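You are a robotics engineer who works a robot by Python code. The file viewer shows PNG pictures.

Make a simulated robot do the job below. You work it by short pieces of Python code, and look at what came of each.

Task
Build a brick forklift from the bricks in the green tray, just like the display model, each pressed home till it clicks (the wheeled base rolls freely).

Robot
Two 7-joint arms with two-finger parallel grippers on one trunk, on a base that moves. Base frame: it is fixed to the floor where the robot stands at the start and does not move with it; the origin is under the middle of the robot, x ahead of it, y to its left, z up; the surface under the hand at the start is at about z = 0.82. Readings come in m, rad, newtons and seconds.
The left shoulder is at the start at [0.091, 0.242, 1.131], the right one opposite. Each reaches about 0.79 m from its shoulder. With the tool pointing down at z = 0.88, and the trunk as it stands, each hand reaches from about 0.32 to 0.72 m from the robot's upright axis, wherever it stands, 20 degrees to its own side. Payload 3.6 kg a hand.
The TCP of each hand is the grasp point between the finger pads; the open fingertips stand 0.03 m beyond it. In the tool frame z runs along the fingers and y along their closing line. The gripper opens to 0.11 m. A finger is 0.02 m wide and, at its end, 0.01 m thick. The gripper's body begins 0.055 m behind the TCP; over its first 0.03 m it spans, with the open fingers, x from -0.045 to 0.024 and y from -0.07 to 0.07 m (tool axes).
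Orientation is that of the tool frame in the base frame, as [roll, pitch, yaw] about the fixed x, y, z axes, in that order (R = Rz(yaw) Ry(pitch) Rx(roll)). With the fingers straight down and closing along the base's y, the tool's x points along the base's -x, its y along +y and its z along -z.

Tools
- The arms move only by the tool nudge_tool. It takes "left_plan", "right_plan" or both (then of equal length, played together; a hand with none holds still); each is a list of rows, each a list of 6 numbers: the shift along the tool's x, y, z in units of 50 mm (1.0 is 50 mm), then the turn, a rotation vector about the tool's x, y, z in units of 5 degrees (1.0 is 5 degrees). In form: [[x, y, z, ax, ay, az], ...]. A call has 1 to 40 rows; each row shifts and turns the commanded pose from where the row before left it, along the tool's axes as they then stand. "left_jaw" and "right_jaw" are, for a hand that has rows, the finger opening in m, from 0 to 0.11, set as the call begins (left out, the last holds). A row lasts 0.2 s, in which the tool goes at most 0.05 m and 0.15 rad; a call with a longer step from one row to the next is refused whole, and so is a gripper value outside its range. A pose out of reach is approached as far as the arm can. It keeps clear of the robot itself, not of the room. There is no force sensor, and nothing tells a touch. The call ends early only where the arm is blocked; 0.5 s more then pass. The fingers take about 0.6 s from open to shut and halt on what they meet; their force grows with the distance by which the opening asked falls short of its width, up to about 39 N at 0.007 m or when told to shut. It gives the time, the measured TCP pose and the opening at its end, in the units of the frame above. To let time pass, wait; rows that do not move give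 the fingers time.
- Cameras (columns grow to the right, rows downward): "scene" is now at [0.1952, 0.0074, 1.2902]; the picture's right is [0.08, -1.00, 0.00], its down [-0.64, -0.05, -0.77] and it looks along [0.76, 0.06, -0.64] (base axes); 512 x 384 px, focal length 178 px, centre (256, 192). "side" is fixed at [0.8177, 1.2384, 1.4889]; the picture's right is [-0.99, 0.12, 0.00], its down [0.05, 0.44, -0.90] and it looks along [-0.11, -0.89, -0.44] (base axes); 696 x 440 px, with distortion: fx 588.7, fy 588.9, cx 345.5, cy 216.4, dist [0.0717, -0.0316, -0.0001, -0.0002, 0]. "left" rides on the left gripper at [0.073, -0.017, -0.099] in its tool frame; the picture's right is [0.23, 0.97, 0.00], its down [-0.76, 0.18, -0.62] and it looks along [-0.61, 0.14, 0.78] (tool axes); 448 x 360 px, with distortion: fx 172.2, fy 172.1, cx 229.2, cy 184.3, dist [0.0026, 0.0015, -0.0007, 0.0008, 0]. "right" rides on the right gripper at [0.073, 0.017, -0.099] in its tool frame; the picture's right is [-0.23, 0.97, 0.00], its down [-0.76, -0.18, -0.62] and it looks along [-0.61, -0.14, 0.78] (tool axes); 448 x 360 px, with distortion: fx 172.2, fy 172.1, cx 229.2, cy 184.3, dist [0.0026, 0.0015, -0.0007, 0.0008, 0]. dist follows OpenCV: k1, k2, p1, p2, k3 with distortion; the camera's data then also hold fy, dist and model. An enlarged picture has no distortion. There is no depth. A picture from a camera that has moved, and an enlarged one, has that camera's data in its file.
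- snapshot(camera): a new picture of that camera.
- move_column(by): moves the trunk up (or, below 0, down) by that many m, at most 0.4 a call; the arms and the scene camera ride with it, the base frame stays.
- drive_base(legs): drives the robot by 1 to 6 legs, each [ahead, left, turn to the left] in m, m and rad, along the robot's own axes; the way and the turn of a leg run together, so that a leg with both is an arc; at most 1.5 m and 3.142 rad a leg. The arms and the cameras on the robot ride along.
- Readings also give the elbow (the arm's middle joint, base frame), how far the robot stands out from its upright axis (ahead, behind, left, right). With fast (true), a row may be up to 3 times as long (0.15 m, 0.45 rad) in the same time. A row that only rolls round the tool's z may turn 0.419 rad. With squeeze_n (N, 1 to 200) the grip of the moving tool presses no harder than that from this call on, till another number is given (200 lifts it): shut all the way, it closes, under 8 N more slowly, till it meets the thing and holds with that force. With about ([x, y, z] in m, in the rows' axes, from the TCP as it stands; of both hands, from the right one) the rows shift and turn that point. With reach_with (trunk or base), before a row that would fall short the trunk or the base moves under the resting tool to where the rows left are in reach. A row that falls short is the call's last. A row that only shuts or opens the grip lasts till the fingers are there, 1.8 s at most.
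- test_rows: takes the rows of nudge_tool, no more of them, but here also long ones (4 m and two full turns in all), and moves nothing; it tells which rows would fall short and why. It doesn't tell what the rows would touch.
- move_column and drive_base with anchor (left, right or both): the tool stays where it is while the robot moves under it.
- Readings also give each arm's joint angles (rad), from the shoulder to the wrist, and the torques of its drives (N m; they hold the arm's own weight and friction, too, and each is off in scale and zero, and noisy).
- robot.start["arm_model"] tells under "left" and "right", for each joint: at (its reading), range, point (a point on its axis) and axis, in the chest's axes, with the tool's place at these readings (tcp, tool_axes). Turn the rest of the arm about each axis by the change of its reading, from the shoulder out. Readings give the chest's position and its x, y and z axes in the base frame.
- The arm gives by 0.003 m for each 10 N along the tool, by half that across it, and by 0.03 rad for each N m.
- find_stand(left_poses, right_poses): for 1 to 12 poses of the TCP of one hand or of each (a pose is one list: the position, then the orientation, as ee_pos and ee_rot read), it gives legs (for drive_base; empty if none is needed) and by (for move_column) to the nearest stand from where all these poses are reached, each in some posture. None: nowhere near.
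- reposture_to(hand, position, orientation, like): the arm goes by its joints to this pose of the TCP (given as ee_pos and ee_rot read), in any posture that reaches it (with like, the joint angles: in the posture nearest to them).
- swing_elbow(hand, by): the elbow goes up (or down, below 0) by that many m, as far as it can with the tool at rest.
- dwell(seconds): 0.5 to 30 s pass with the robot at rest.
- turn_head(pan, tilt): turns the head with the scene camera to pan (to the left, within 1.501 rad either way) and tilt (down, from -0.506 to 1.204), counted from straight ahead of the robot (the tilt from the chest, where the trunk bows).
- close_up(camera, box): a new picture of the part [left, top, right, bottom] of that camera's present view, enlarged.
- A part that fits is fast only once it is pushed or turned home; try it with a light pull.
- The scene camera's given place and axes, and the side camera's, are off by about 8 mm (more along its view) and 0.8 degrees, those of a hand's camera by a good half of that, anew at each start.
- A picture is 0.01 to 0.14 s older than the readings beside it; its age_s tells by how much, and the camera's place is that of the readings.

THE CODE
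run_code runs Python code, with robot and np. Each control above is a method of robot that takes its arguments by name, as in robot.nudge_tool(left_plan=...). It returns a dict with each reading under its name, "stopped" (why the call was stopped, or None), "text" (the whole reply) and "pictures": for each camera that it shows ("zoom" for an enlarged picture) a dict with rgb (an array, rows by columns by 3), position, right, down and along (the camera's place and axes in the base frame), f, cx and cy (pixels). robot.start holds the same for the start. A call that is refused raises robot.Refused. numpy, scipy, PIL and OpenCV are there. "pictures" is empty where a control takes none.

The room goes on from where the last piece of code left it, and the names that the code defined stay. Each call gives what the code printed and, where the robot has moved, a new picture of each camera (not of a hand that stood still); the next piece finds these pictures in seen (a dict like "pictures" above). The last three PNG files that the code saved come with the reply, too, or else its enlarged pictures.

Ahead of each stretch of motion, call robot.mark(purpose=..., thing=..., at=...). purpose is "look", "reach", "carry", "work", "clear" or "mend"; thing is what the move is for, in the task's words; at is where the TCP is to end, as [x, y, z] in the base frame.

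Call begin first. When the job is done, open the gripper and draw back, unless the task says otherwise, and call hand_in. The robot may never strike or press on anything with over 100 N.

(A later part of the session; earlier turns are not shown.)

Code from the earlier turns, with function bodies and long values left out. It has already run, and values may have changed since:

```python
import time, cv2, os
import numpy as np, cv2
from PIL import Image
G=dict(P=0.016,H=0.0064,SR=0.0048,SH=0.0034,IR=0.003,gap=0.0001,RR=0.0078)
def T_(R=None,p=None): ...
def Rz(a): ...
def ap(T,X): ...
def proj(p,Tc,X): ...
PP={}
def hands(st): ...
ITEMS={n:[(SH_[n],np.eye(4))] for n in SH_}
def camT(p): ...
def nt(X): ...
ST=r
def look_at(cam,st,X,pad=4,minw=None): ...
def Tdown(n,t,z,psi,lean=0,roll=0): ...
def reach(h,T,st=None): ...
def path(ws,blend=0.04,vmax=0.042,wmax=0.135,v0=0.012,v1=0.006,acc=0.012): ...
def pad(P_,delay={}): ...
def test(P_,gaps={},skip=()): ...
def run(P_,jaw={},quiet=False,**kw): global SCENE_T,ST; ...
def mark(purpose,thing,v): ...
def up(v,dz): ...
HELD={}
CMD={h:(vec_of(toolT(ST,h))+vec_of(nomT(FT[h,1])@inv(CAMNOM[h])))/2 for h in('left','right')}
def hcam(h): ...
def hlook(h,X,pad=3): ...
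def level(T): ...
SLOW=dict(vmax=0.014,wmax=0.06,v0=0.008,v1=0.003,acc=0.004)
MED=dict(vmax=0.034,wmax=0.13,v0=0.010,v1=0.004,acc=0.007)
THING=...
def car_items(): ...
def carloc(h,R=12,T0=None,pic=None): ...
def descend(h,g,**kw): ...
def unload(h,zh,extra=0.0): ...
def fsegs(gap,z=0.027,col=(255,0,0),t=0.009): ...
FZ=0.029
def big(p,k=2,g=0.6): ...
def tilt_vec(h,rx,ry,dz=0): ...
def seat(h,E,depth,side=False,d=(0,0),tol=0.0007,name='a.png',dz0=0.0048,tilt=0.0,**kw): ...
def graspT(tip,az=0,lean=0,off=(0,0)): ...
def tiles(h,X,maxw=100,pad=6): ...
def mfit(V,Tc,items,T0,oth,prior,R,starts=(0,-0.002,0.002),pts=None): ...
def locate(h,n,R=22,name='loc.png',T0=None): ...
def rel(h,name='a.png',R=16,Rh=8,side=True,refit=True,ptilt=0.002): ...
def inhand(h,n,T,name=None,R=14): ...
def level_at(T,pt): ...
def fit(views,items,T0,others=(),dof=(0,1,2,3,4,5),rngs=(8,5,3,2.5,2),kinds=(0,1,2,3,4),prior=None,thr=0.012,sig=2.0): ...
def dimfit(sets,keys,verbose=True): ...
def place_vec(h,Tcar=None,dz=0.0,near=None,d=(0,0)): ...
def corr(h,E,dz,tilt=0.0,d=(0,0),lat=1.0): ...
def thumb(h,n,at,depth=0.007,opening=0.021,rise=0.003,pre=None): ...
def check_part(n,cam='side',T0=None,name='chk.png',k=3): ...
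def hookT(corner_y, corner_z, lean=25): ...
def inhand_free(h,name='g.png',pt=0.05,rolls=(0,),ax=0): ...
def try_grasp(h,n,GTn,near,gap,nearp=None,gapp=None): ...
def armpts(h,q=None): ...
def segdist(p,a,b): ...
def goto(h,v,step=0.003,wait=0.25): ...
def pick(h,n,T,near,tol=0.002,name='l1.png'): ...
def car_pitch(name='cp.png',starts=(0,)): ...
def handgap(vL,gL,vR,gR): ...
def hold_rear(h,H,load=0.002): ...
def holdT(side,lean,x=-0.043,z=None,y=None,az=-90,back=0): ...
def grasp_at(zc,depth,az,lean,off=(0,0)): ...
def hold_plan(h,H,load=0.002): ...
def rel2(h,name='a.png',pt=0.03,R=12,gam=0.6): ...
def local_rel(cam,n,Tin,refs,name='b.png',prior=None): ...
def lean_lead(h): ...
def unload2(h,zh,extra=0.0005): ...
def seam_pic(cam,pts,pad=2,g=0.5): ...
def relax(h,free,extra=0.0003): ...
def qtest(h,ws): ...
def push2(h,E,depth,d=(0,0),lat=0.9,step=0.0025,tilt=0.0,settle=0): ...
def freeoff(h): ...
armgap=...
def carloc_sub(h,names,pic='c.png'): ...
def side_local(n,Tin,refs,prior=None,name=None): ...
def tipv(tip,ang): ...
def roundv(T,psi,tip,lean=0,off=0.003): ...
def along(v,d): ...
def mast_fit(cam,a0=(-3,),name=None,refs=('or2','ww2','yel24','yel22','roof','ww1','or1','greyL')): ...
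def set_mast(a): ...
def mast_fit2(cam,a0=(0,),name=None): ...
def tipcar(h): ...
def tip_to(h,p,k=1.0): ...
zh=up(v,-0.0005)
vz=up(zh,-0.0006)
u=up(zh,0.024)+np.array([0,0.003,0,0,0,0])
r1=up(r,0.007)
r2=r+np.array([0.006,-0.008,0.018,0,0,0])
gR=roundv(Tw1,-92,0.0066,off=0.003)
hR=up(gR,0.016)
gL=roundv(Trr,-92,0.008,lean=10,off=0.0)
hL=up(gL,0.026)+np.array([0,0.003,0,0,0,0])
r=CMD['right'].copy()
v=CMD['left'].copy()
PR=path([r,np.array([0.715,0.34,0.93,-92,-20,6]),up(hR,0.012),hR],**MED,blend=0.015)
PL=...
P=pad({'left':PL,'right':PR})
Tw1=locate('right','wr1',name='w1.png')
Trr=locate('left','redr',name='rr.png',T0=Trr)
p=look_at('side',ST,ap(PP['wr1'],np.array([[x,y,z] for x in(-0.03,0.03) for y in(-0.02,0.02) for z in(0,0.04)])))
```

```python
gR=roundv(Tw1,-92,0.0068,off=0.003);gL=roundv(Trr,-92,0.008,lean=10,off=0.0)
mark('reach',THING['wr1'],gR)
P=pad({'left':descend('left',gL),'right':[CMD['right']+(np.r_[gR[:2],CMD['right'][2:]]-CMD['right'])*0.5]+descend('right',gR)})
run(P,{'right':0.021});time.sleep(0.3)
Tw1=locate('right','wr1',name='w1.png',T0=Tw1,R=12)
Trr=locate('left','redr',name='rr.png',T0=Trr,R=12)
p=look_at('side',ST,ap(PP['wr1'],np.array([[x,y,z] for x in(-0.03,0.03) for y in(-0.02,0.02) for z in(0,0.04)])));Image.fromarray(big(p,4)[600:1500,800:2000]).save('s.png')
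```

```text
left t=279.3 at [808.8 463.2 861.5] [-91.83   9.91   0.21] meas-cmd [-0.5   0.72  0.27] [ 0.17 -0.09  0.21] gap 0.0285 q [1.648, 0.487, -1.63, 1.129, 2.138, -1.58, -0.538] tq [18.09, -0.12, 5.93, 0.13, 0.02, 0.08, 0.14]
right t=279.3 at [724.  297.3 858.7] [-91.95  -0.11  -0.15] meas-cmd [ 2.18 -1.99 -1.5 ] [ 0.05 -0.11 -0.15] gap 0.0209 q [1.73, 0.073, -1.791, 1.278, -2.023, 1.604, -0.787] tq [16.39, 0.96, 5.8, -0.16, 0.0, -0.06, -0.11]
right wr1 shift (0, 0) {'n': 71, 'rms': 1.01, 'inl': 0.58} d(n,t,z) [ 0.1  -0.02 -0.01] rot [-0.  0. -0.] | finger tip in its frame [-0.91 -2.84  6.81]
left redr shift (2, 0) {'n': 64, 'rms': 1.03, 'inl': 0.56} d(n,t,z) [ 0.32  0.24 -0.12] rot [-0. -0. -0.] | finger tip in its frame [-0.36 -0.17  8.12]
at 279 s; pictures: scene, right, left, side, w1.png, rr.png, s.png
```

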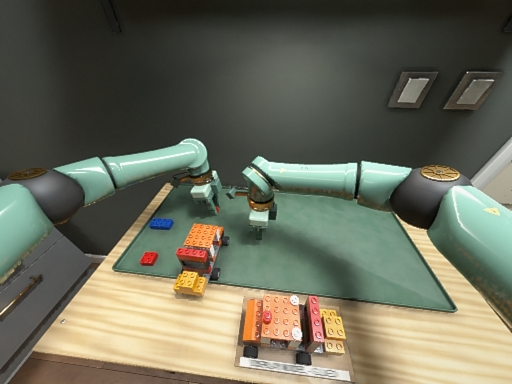

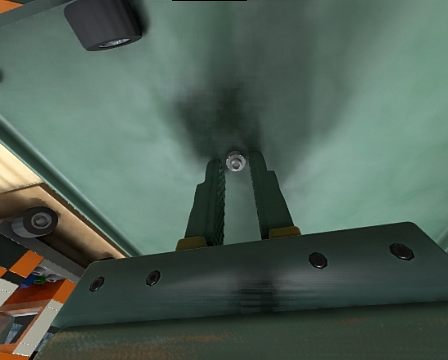

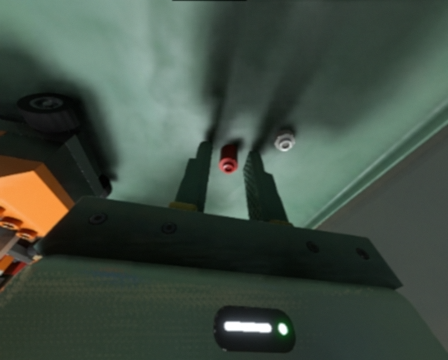

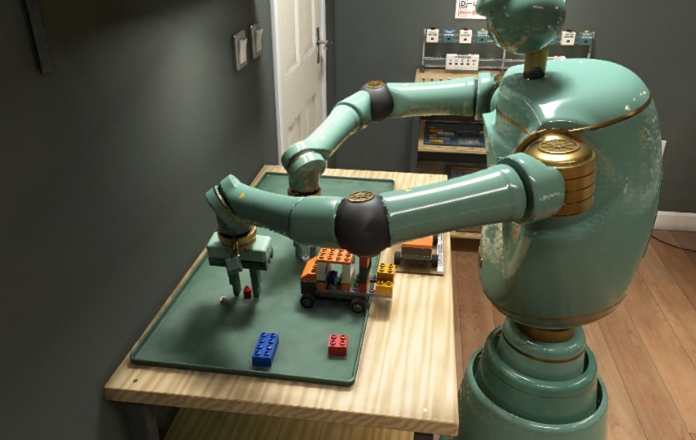

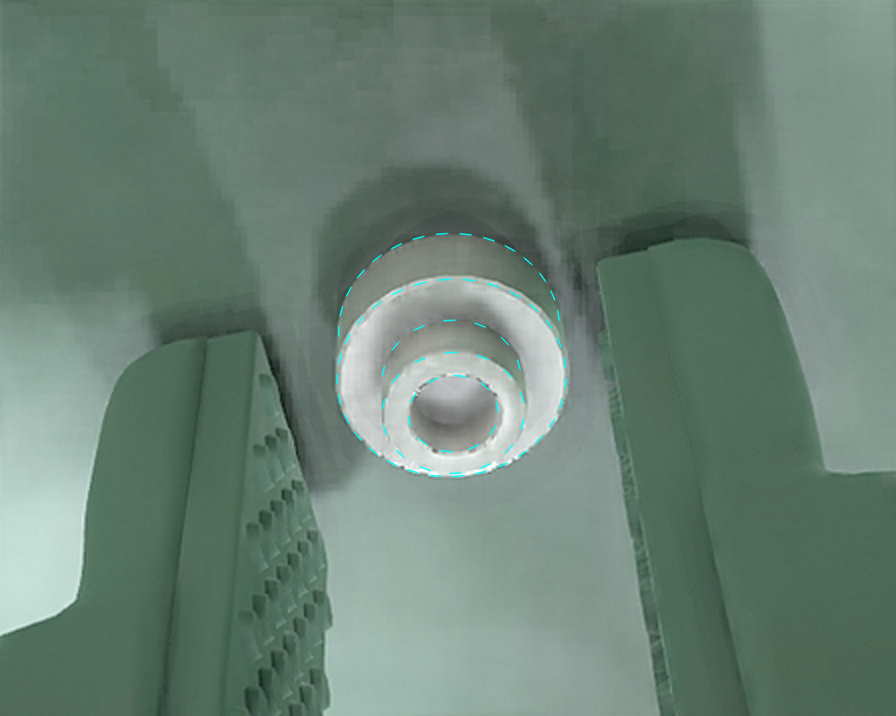

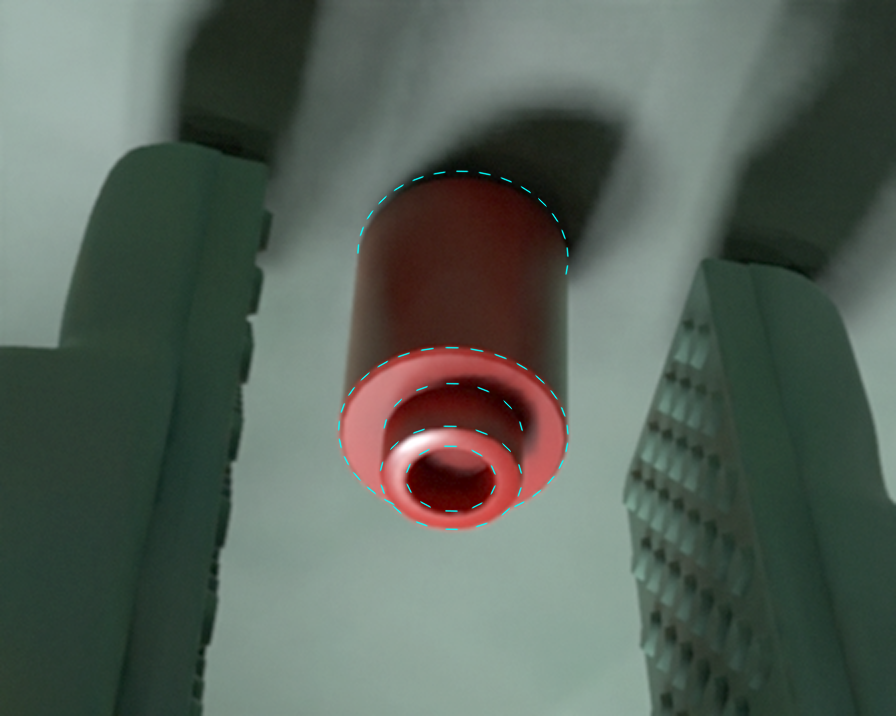

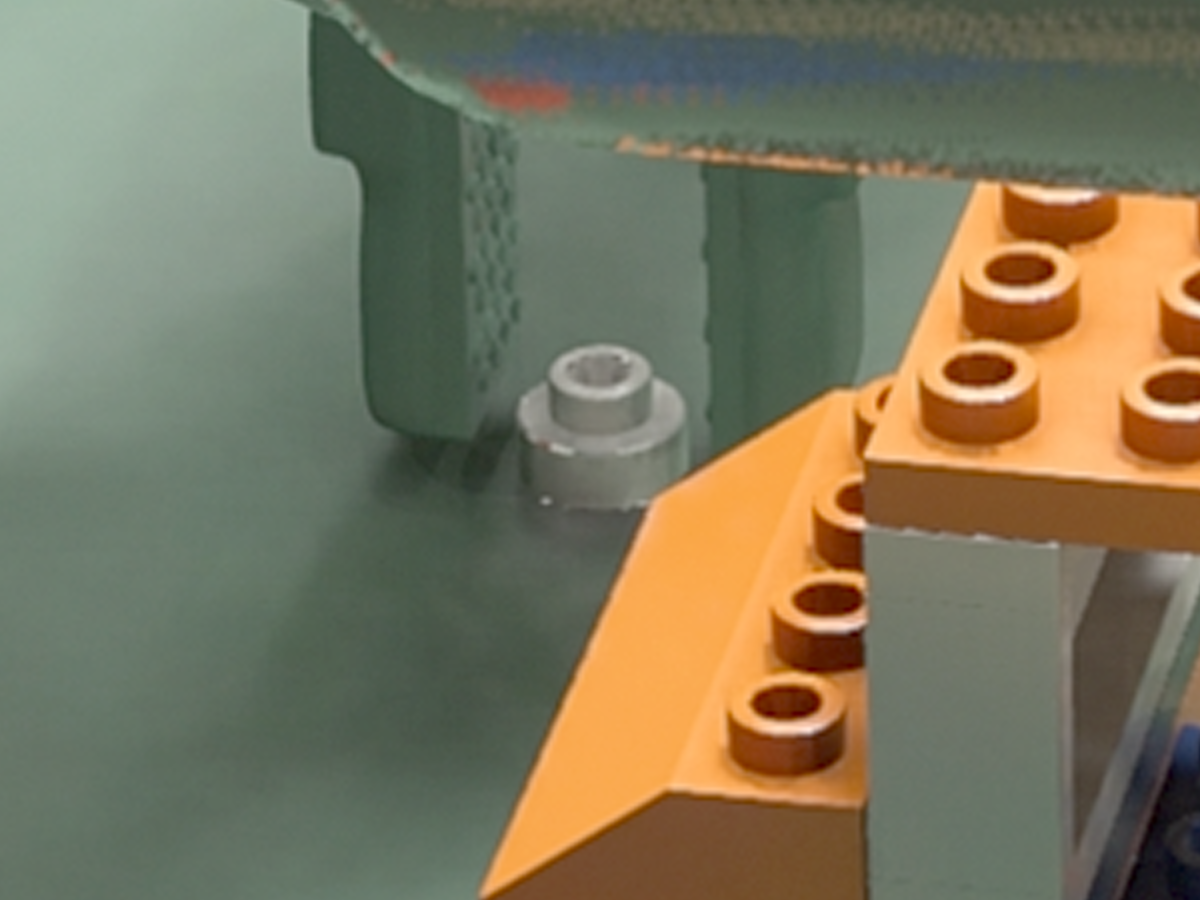

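```python
ps=look_at('side',ST,ap(PP['wr1'],np.array([[x,y,z] for x in(-0.03,0.03) for y in(-0.02,0.02) for z in(0,0.04)])));Ts=camT(ps)
hs=hands(ST)+[(s,PP['base']@t) for s,t in car_items()]
Tws,info=fit([(ps,Ts)],ITEMS['wr1'],PP['wr1'],hs,rngs=(10,6,4,2.5),prior=[0.003,0.003,0.0001,1e-4,1e-4,1e-4]);print(info,np.round((Tws[:3,3]-PP['wr1'][:3,3])*1000,2))
Tt=Tdown(*CMD['right']);D=Tws[:3,3]-Tw1[:3,3]
gp=ST['right_finger_gap']
im=big(ps,4).copy()
import cv2
for sy in(1,-1):
    for dz,col in((0,(255,0,0)),):
        X=ap(Tt,np.array([[0.01,sy*gp/2,FZ+dz],[0.01,sy*(gp/2+0.006),FZ+dz],[-0.01,sy*gp/2,FZ+dz],[0.01,sy*gp/2,FZ-0.01]]))+D
        uv=(proj(ps,Ts,X)+0.5)*4-0.5
        for j in(1,2,3): cv2.line(im,tuple(np.round(uv[0]).astype(int)),tuple(np.round(uv[j]).astype(int)),col,1)
a=np.linspace(0,2*np.pi,40)
for r,z in((G['RR'],0.0064),(G['SR'],0.0064+G['SH']),(G['RR'],0)):
    uv=(proj(ps,Ts,ap(Tws,np.c_[r*np.cos(a),r*np.sin(a),z+0*a]))+0.5)*4-0.5
    for u in uv: cv2.circle(im,tuple(np.round(u).astype(int)),1,(0,255,255),-1)
Image.fromarray(im[800:1200,1100:1700]).resize((1200,800)).save('s.png')
ph=hlook('right',ap(Tw1,np.array([[x,y,0.005] for x in(-0.02,0.02) for y in(-0.012,0.012)])),2);Th=hcam('right');im=big(ph,2).copy()
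for sy in(1,-1):
    X=ap(Tt,np.array([[0.01,sy*gp/2,FZ],[0.01,sy*(gp/2+0.006),FZ],[-0.01,sy*gp/2,FZ],[0.01,sy*gp/2,FZ-0.01]]))
    uv=(proj(ph,Th,X)+0.5)*2-0.5
    for j in(1,2,3): cv2.line(im,tuple(np.round(uv[0]).astype(int)),tuple(np.round(uv[j]).astype(int)),(255,0,0),1)
Image.fromarray(im).save('h.png')
```

```text
{'n': 68, 'rms': 0.63, 'inl': 0.8} [-0.08  0.   -0.  ]
at 279 s; pictures: s.png, h.png
```

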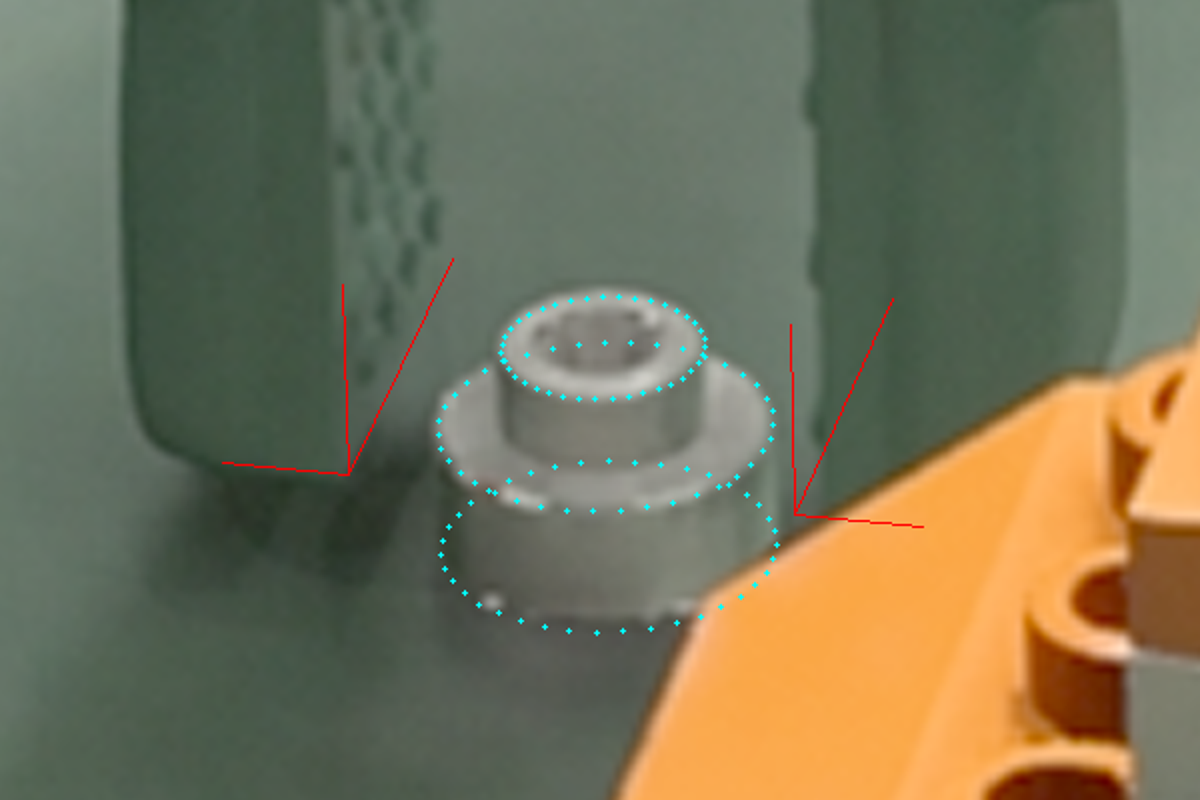

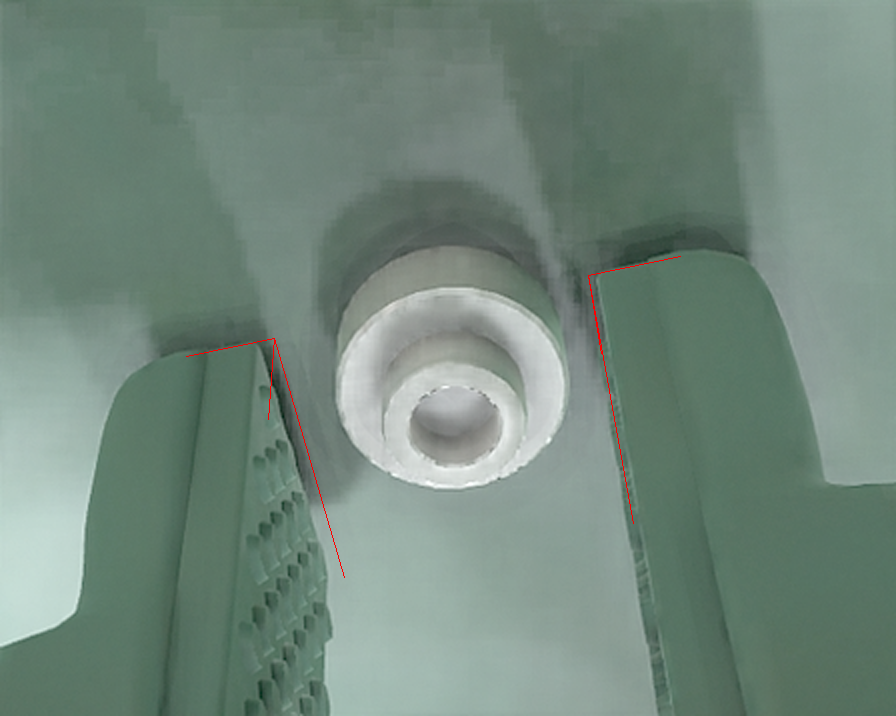

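```python
run({'left':[CMD['left'].copy()]*3,'right':[CMD['right'].copy()]*3},{'left':0.009,'right':0.004});time.sleep(0.3)
inhand('right','wr1',level(Tw1),'g_right.png');inhand('left','redr',level(Trr),'g_left.png')
ps=look_at('side',ST,ap(PP['wr1'],np.array([[x,y,z] for x in(-0.03,0.03) for y in(-0.02,0.02) for z in(0,0.04)])))
Image.fromarray(big(ps,4)[800:1200,1100:1700]).resize((1200,800)).save('s.png')
```

```text
left t=280.3 at [809.  463.  861.8] [-91.83   9.91   0.21] meas-cmd [-0.25  0.57  0.57] [ 0.17 -0.09  0.21] gap 0.0146 q [1.648, 0.485, -1.63, 1.126, 2.138, -1.58, -0.539] tq [16.94, 0.2, 5.72, 0.0, 0.08, -0.02, 0.07]
right t=280.3 at [724.  297.2 858.6] [-9.195e+01 -1.100e-01 -3.000e-02] meas-cmd [ 2.21 -2.09 -1.6 ] [ 0.05 -0.11 -0.03] gap 0.0143 q [1.73, 0.072, -1.791, 1.276, -2.023, 1.604, -0.789] tq [16.85, 0.09, 5.71, -0.25, 0.04, -0.02, -0.08]
in hand right wr1 (-4, 2) {'n': 57, 'rms': 1.05, 'inl': 0.58} p(mm)=[ 2.87 -0.39 35.5 ] rpy=[ 1.7999e+02 -1.0000e-02  7.4130e+01] tip above its foot 6.5
in hand left redr (-3, 0) {'n': 50, 'rms': 1.44, 'inl': 0.36} p(mm)=[ 1.520e+00 -1.000e-02  3.703e+01] rpy=[-170.27    2.3    76.78] tip above its foot 8.2
at 280 s; pictures: scene, right, left, side, g_right.png, g_left.png, s.png
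```

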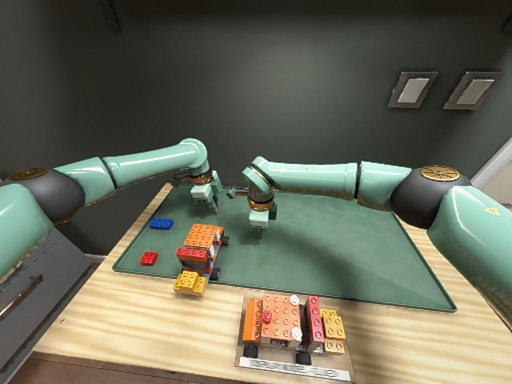

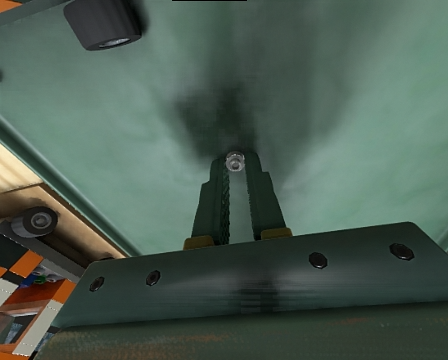

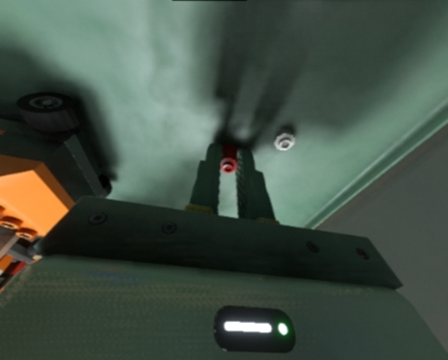

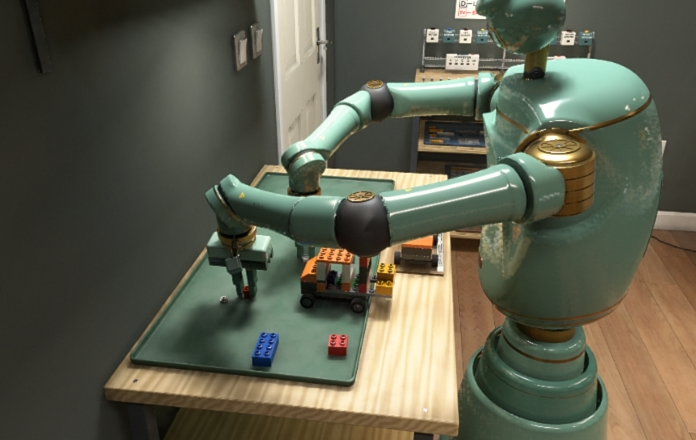

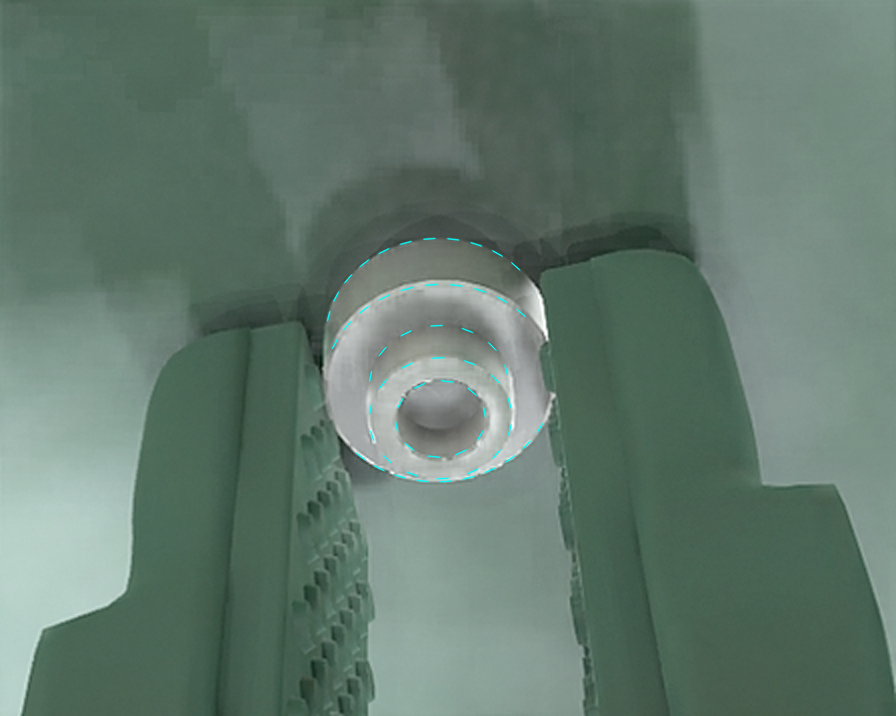

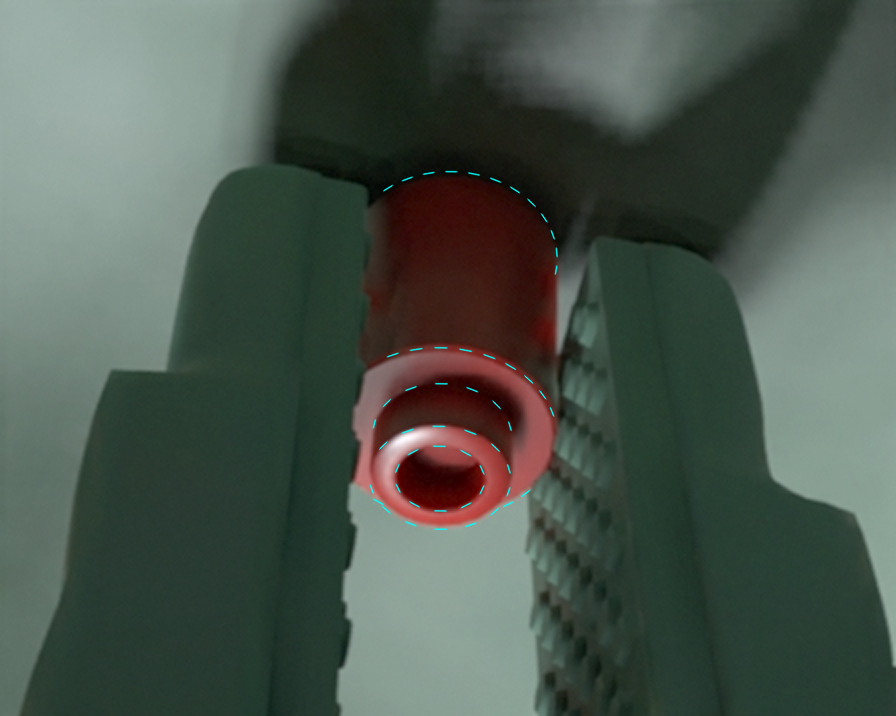

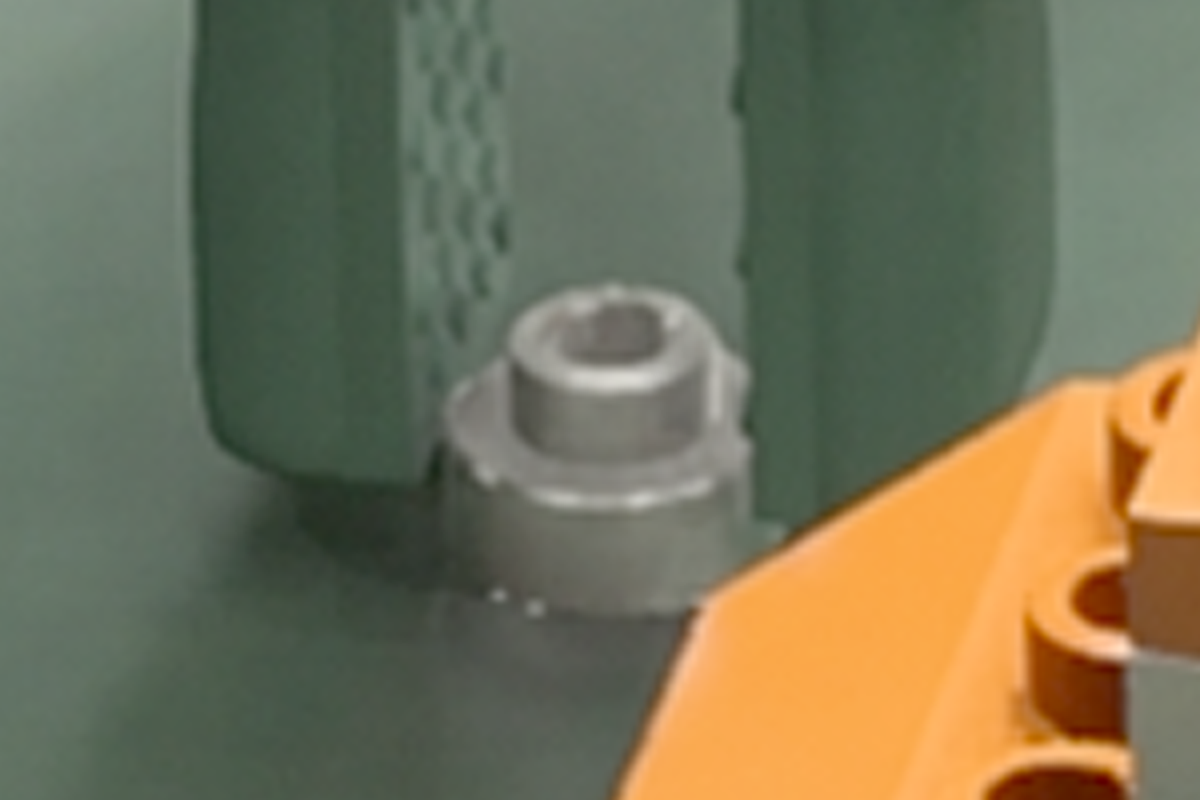

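```python
PP.pop('redr',None);HELD.pop('right',None)
r=CMD['right'].copy();r2=up(r,0.0015);mark('mend',THING['wr1'],r2)
run({'right':[r,r,r2,r2]},{'right':0.020});time.sleep(0.3)
Tw1=locate('right','wr1',name='w1.png',T0=Tw1,R=12)
def tipcheck(h,n,Tw,name='s.png'):
    ps=look_at('side',ST,ap(PP[n],np.array([[x,y,z] for x in(-0.03,0.03) for y in(-0.02,0.02) for z in(0,0.04)])));Ts=camT(ps)
    hs=hands(ST)+[(s,PP['base']@t) for s,t in car_items()]
    Tws,info=fit([(ps,Ts)],ITEMS[n],PP[n],hs,rngs=(10,6,4,2.5),prior=[0.003,0.003,0.0001,1e-4,1e-4,1e-4]);print(info,np.round((Tws[:3,3]-PP[n][:3,3])*1000,2))
    Tt=Tdown(*CMD[h]);D=Tws[:3,3]-Tw[:3,3];gp=ST[h+'_finger_gap']+0.001;im=big(ps,4).copy()
    for sy in(1,-1):
        X=ap(Tt,np.array([[0.01,sy*gp/2,FZ],[0.01,sy*(gp/2+0.006),FZ],[-0.01,sy*gp/2,FZ],[0.01,sy*gp/2,FZ-0.01]]))+D
        uv=(proj(ps,Ts,X)+0.5)*4-0.5
        for j in(1,2,3): cv2.line(im,tuple(np.round(uv[0]).astype(int)),tuple(np.round(uv[j]).astype(int)),(255,0,0),1)
    a=np.linspace(0,2*np.pi,40)
    for r,z in((G['RR'],0.0064),(G['SR'],0.0064+G['SH'])):
        uv=(proj(ps,Ts,ap(Tws,np.c_[r*np.cos(a),r*np.sin(a),z+0*a]))+0.5)*4-0.5
        for u in uv: cv2.circle(im,tuple(np.round(u).astype(int)),1,(0,255,255),-1)
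    c=uv.mean(0).astype(int);Image.fromarray(im[c[1]-180:c[1]+220,c[0]-300:c[0]+300]).resize((1200,800)).save(name)
tipcheck('right','wr1',Tw1)
```

```text
right t=281.5 at [723.3 297.6 860.5] [-9.195e+01 -1.100e-01 -3.000e-02] meas-cmd [ 1.48 -1.65 -1.2 ] [ 0.05 -0.11 -0.03] gap 0.0203 q [1.733, 0.072, -1.789, 1.276, -2.019, 1.607, -0.791] tq [16.9, 0.82, 5.37, -0.23, 0.07, 0.0, -0.11]
right wr1 shift (-6, -1) {'n': 73, 'rms': 1.06, 'inl': 0.55} d(n,t,z) [-0.83  0.32  0.09] rot [-0.  0.  0.] | finger tip in its frame [-0.18 -3.35  8.23]
{'n': 66, 'rms': 0.62, 'inl': 0.78} [-0.77  0.06 -0.  ]
at 282 s; pictures: scene, right, side, w1.png, s.png
```

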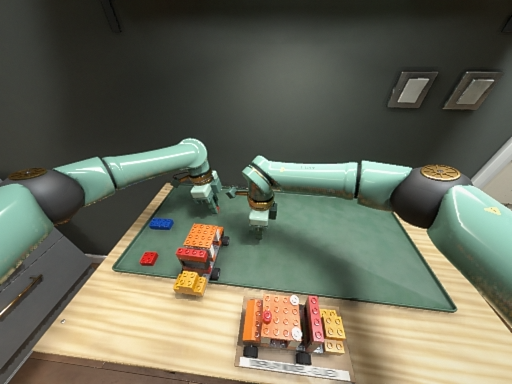

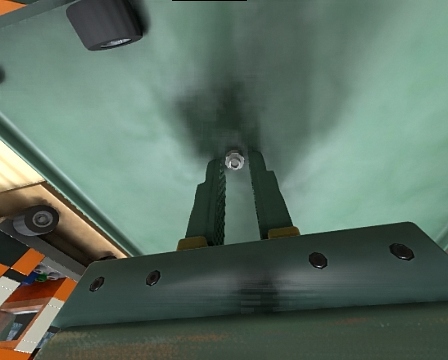

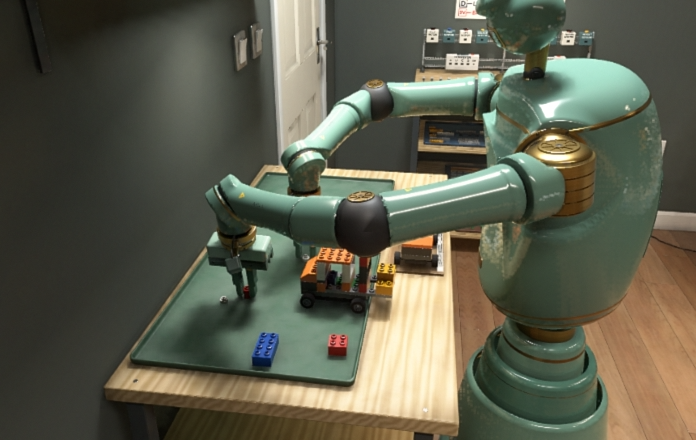

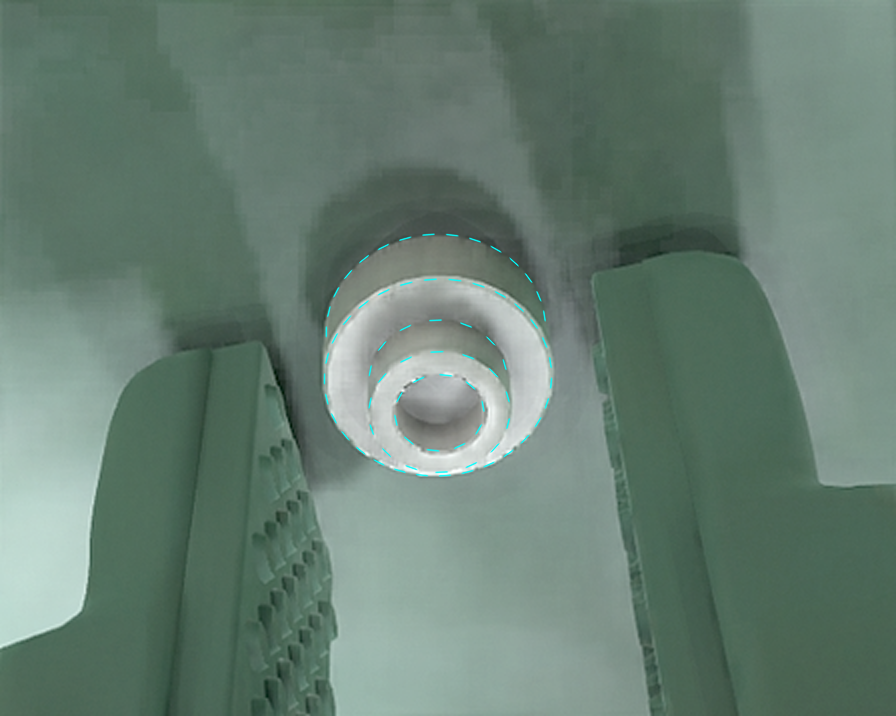

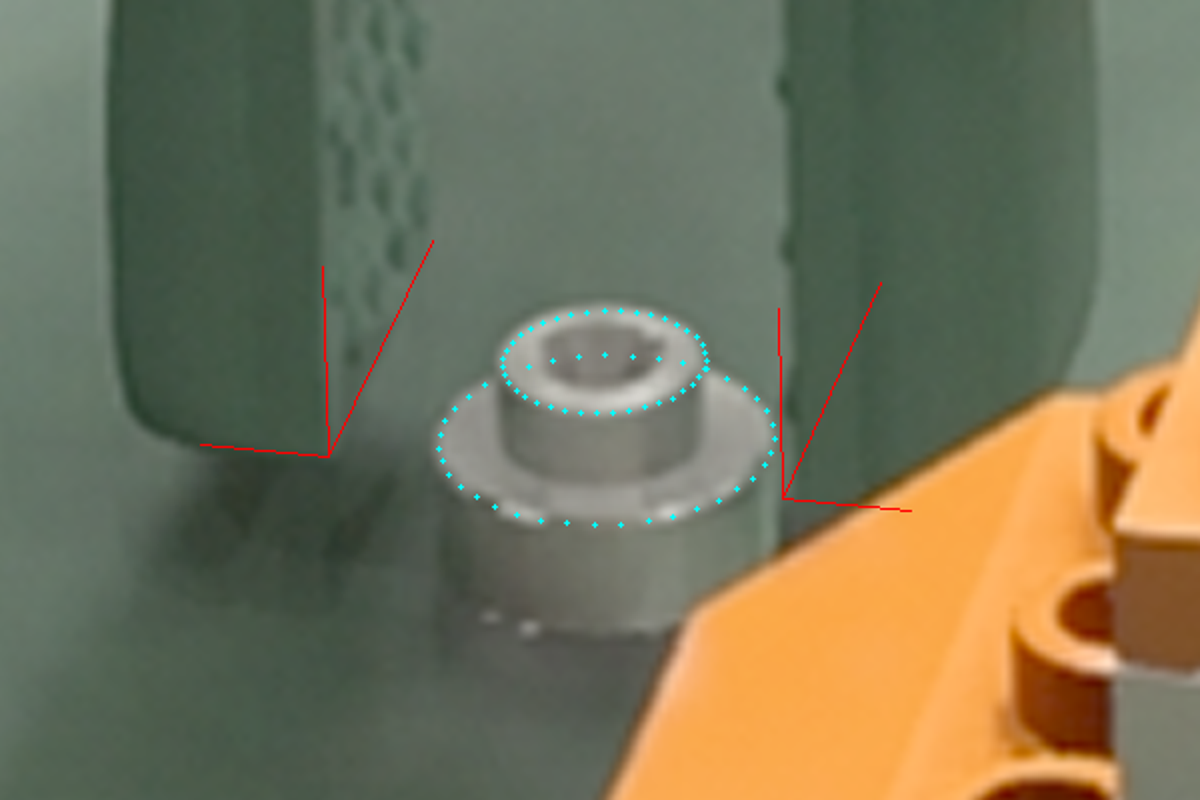

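```python
run({'right':[CMD['right'].copy()]*3},{'right':0.004});time.sleep(0.3)
inhand('right','wr1',level(Tw1),'g_right.png')
tipcheck('right','wr1',Tdown(*CMD['right'])@HELD['right'][1])
```

```text
right t=282.5 at [723.  297.6 860.6] [-9.195e+01 -1.100e-01 -3.000e-02] meas-cmd [ 1.16 -1.63 -1.1 ] [ 0.05 -0.11 -0.03] gap 0.008 q [1.733, 0.073, -1.789, 1.279, -2.021, 1.606, -0.789] tq [15.59, 0.57, 4.99, 0.01, 0.25, 0.18, -0.09]
in hand right wr1 (4, 0) {'n': 37, 'rms': 1.12, 'inl': 0.64} p(mm)=[ 3.12 -0.18 37.18] rpy=[179.99  -0.    74.13] tip above its foot 8.2
{'n': 29, 'rms': 0.93, 'inl': 0.55} [-0.97 -0.21  0.  ]
at 283 s; pictures: scene, right, side, g_right.png, s.png
```

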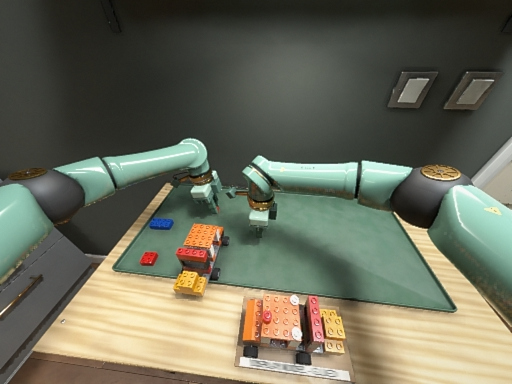

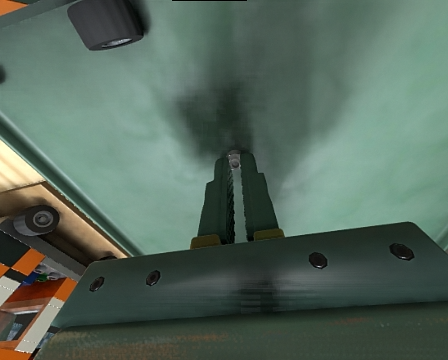

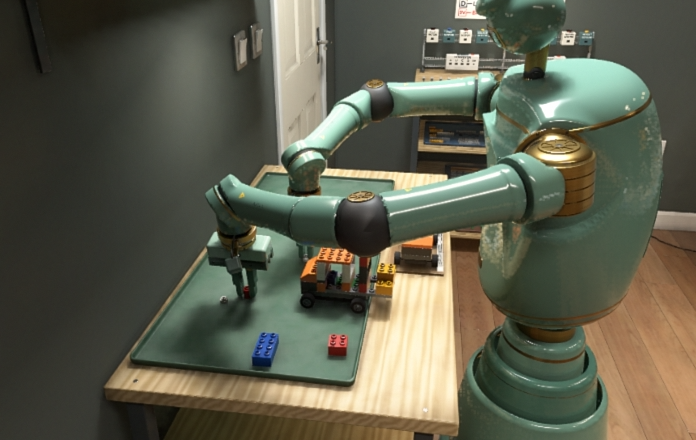

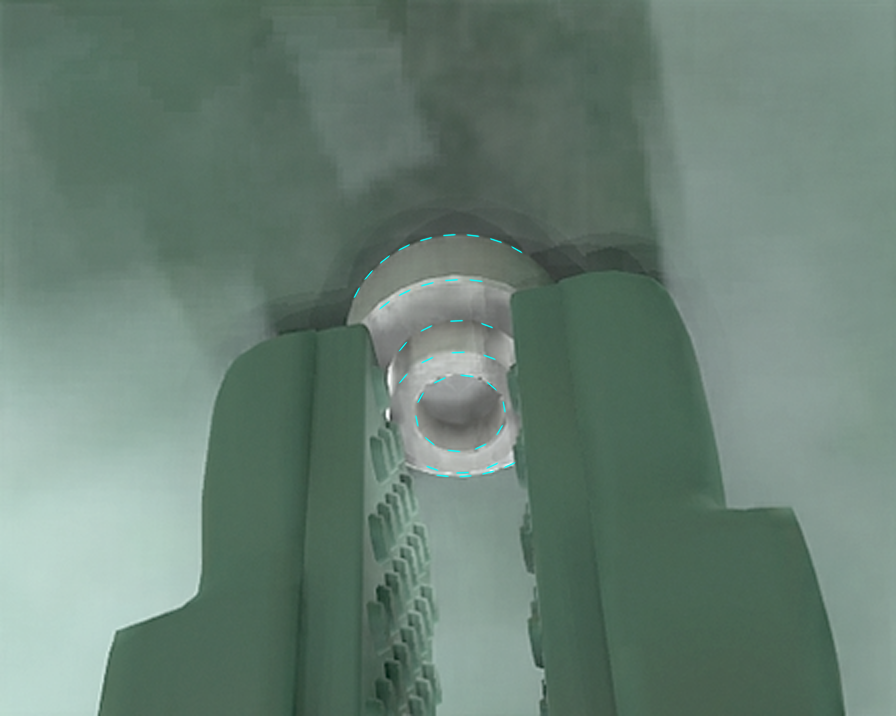

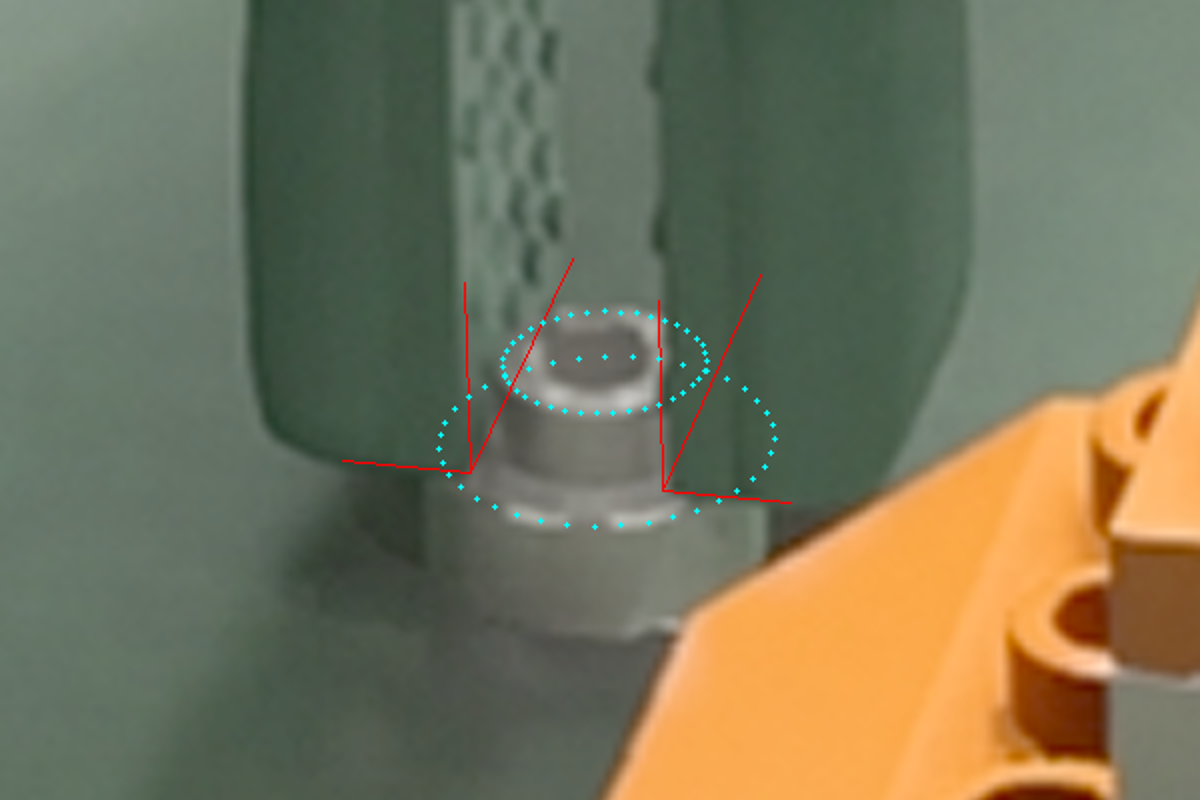

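```python
PP.pop('wr1',None)
def set_psi(h,psi):
    n,Th=HELD[h];v=place_vec(h,near=psi)
    for s in(1,-1):
        HELD[h]=(n,Th@T_(Rz(s*np.radians(v[3]-psi)),[0,0,0]))
        if abs(place_vec(h,near=psi)[3]-psi)<0.5: return
    HELD[h]=(n,Th);print('failed')
set_psi('left',-92);set_psi('right',-30)
pv=place_vec('left',dz=0.011,near=-92)+np.array([-0.0018,0.001,0,0,0,0]);print(np.round(pv,4),reach('left',Tdown(*pv)))
v=CMD['left'].copy()
PL=path([v,up(v,0.04),np.array([0.775,0.475,0.965,-92,10,0]),up(pv,0.018)+np.array([0.02,0.004,0,0,0,0]),pv],**MED,blend=0.02)
print([handgap(a,0.0146,CMD['right'],0.008)[0] for a in PL],[armgap(a,0.0146,'left','right') for a in PL[::3]])
print(test({'left':PL},{'left':0.0146,'right':0.008}))
```

```text
[ 6.5990e-01  4.4890e-01  9.7440e-01 -9.2000e+01  9.9938e+00 -4.0000e-03] err 0.000 q=[ 1.93  0.81 -1.68  1.94  2.27 -1.66 -0.01] elbow z 1.17
[45, 42, 40, 52, 61, 52, 44, 46, 55, 60, 63] [np.float64(0.171), np.float64(0.153), np.float64(0.13), np.float64(0.124)]
rows 11 every row is in reach
 clear left {'base': (6.9, 'held', 10.0)}
True
at 283 s; pictures: scene, side
```

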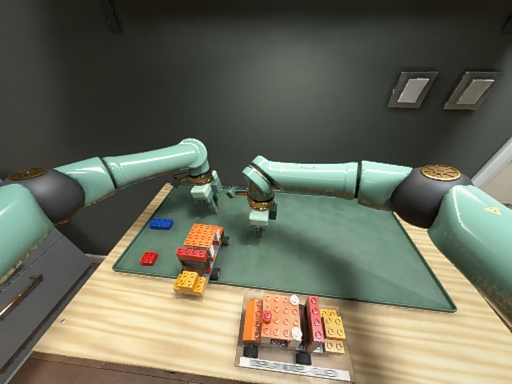

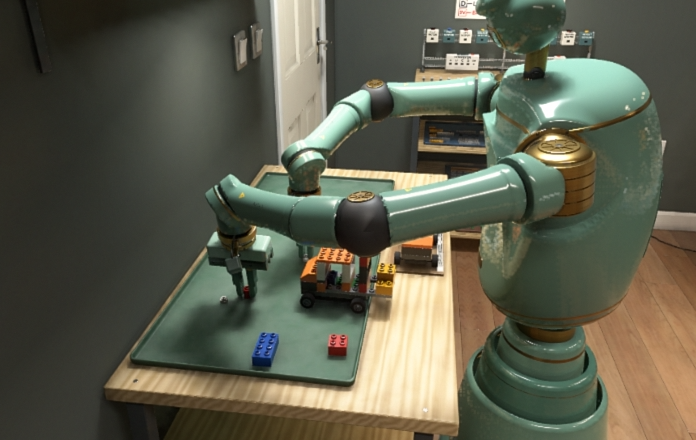

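```python
pv=place_vec('left',dz=0.010,near=-92)+np.array([-0.0016,-0.0014,0,0,0,0])
PL=path([v,up(v,0.04),np.array([0.775,0.48,0.965,-92,10,0]),up(pv,0.018)+np.array([0.02,0.004,0,0,0,0]),pv],**MED,blend=0.02)
mark('carry',THING['redr'],pv)
run({'left':PL});time.sleep(0.3)
E=rel('left',side=True,name='a.png')
```

```text
left t=285.1 at [659.5 446.3 973.6] [-91.72  10.03   0.21] meas-cmd [-0.67 -0.22  0.23] [0.28 0.03 0.21] gap 0.0146 q [1.957, 0.81, -1.698, 1.951, 2.272, -1.649, -0.007] tq [12.96, -0.77, 6.45, -0.93, 0.03, 0.06, 0.04]
 car in left (-7, -2) {'n': 2846, 'rms': 0.66, 'inl': 0.78} vs map: d [ 1.12  0.32 -0.65] rot [ 0.09  0.13 -0.05]
 held redr (-1, 0) {'n': 52, 'rms': 1.2, 'inl': 0.39} moved in the grip [-0.04  0.08 -0.  ] [ 0.   -0.01 -0.  ] tip above its foot 8.2
 => hand cam: part - slot (mm) [ 0.22  1.33 10.6 ] rot (deg) [-0.09 -0.14  0.05]
 => side cam: part - slot (mm) [ 0.44  1.33 10.13] rot [-0.09 -0.15  0.05] 0.72 53 | car vs map [ 0.93 -0.83  0.33] [-0.    0.05  0.1 ] 0.81
at 285 s; pictures: scene, left, side, a.png
```

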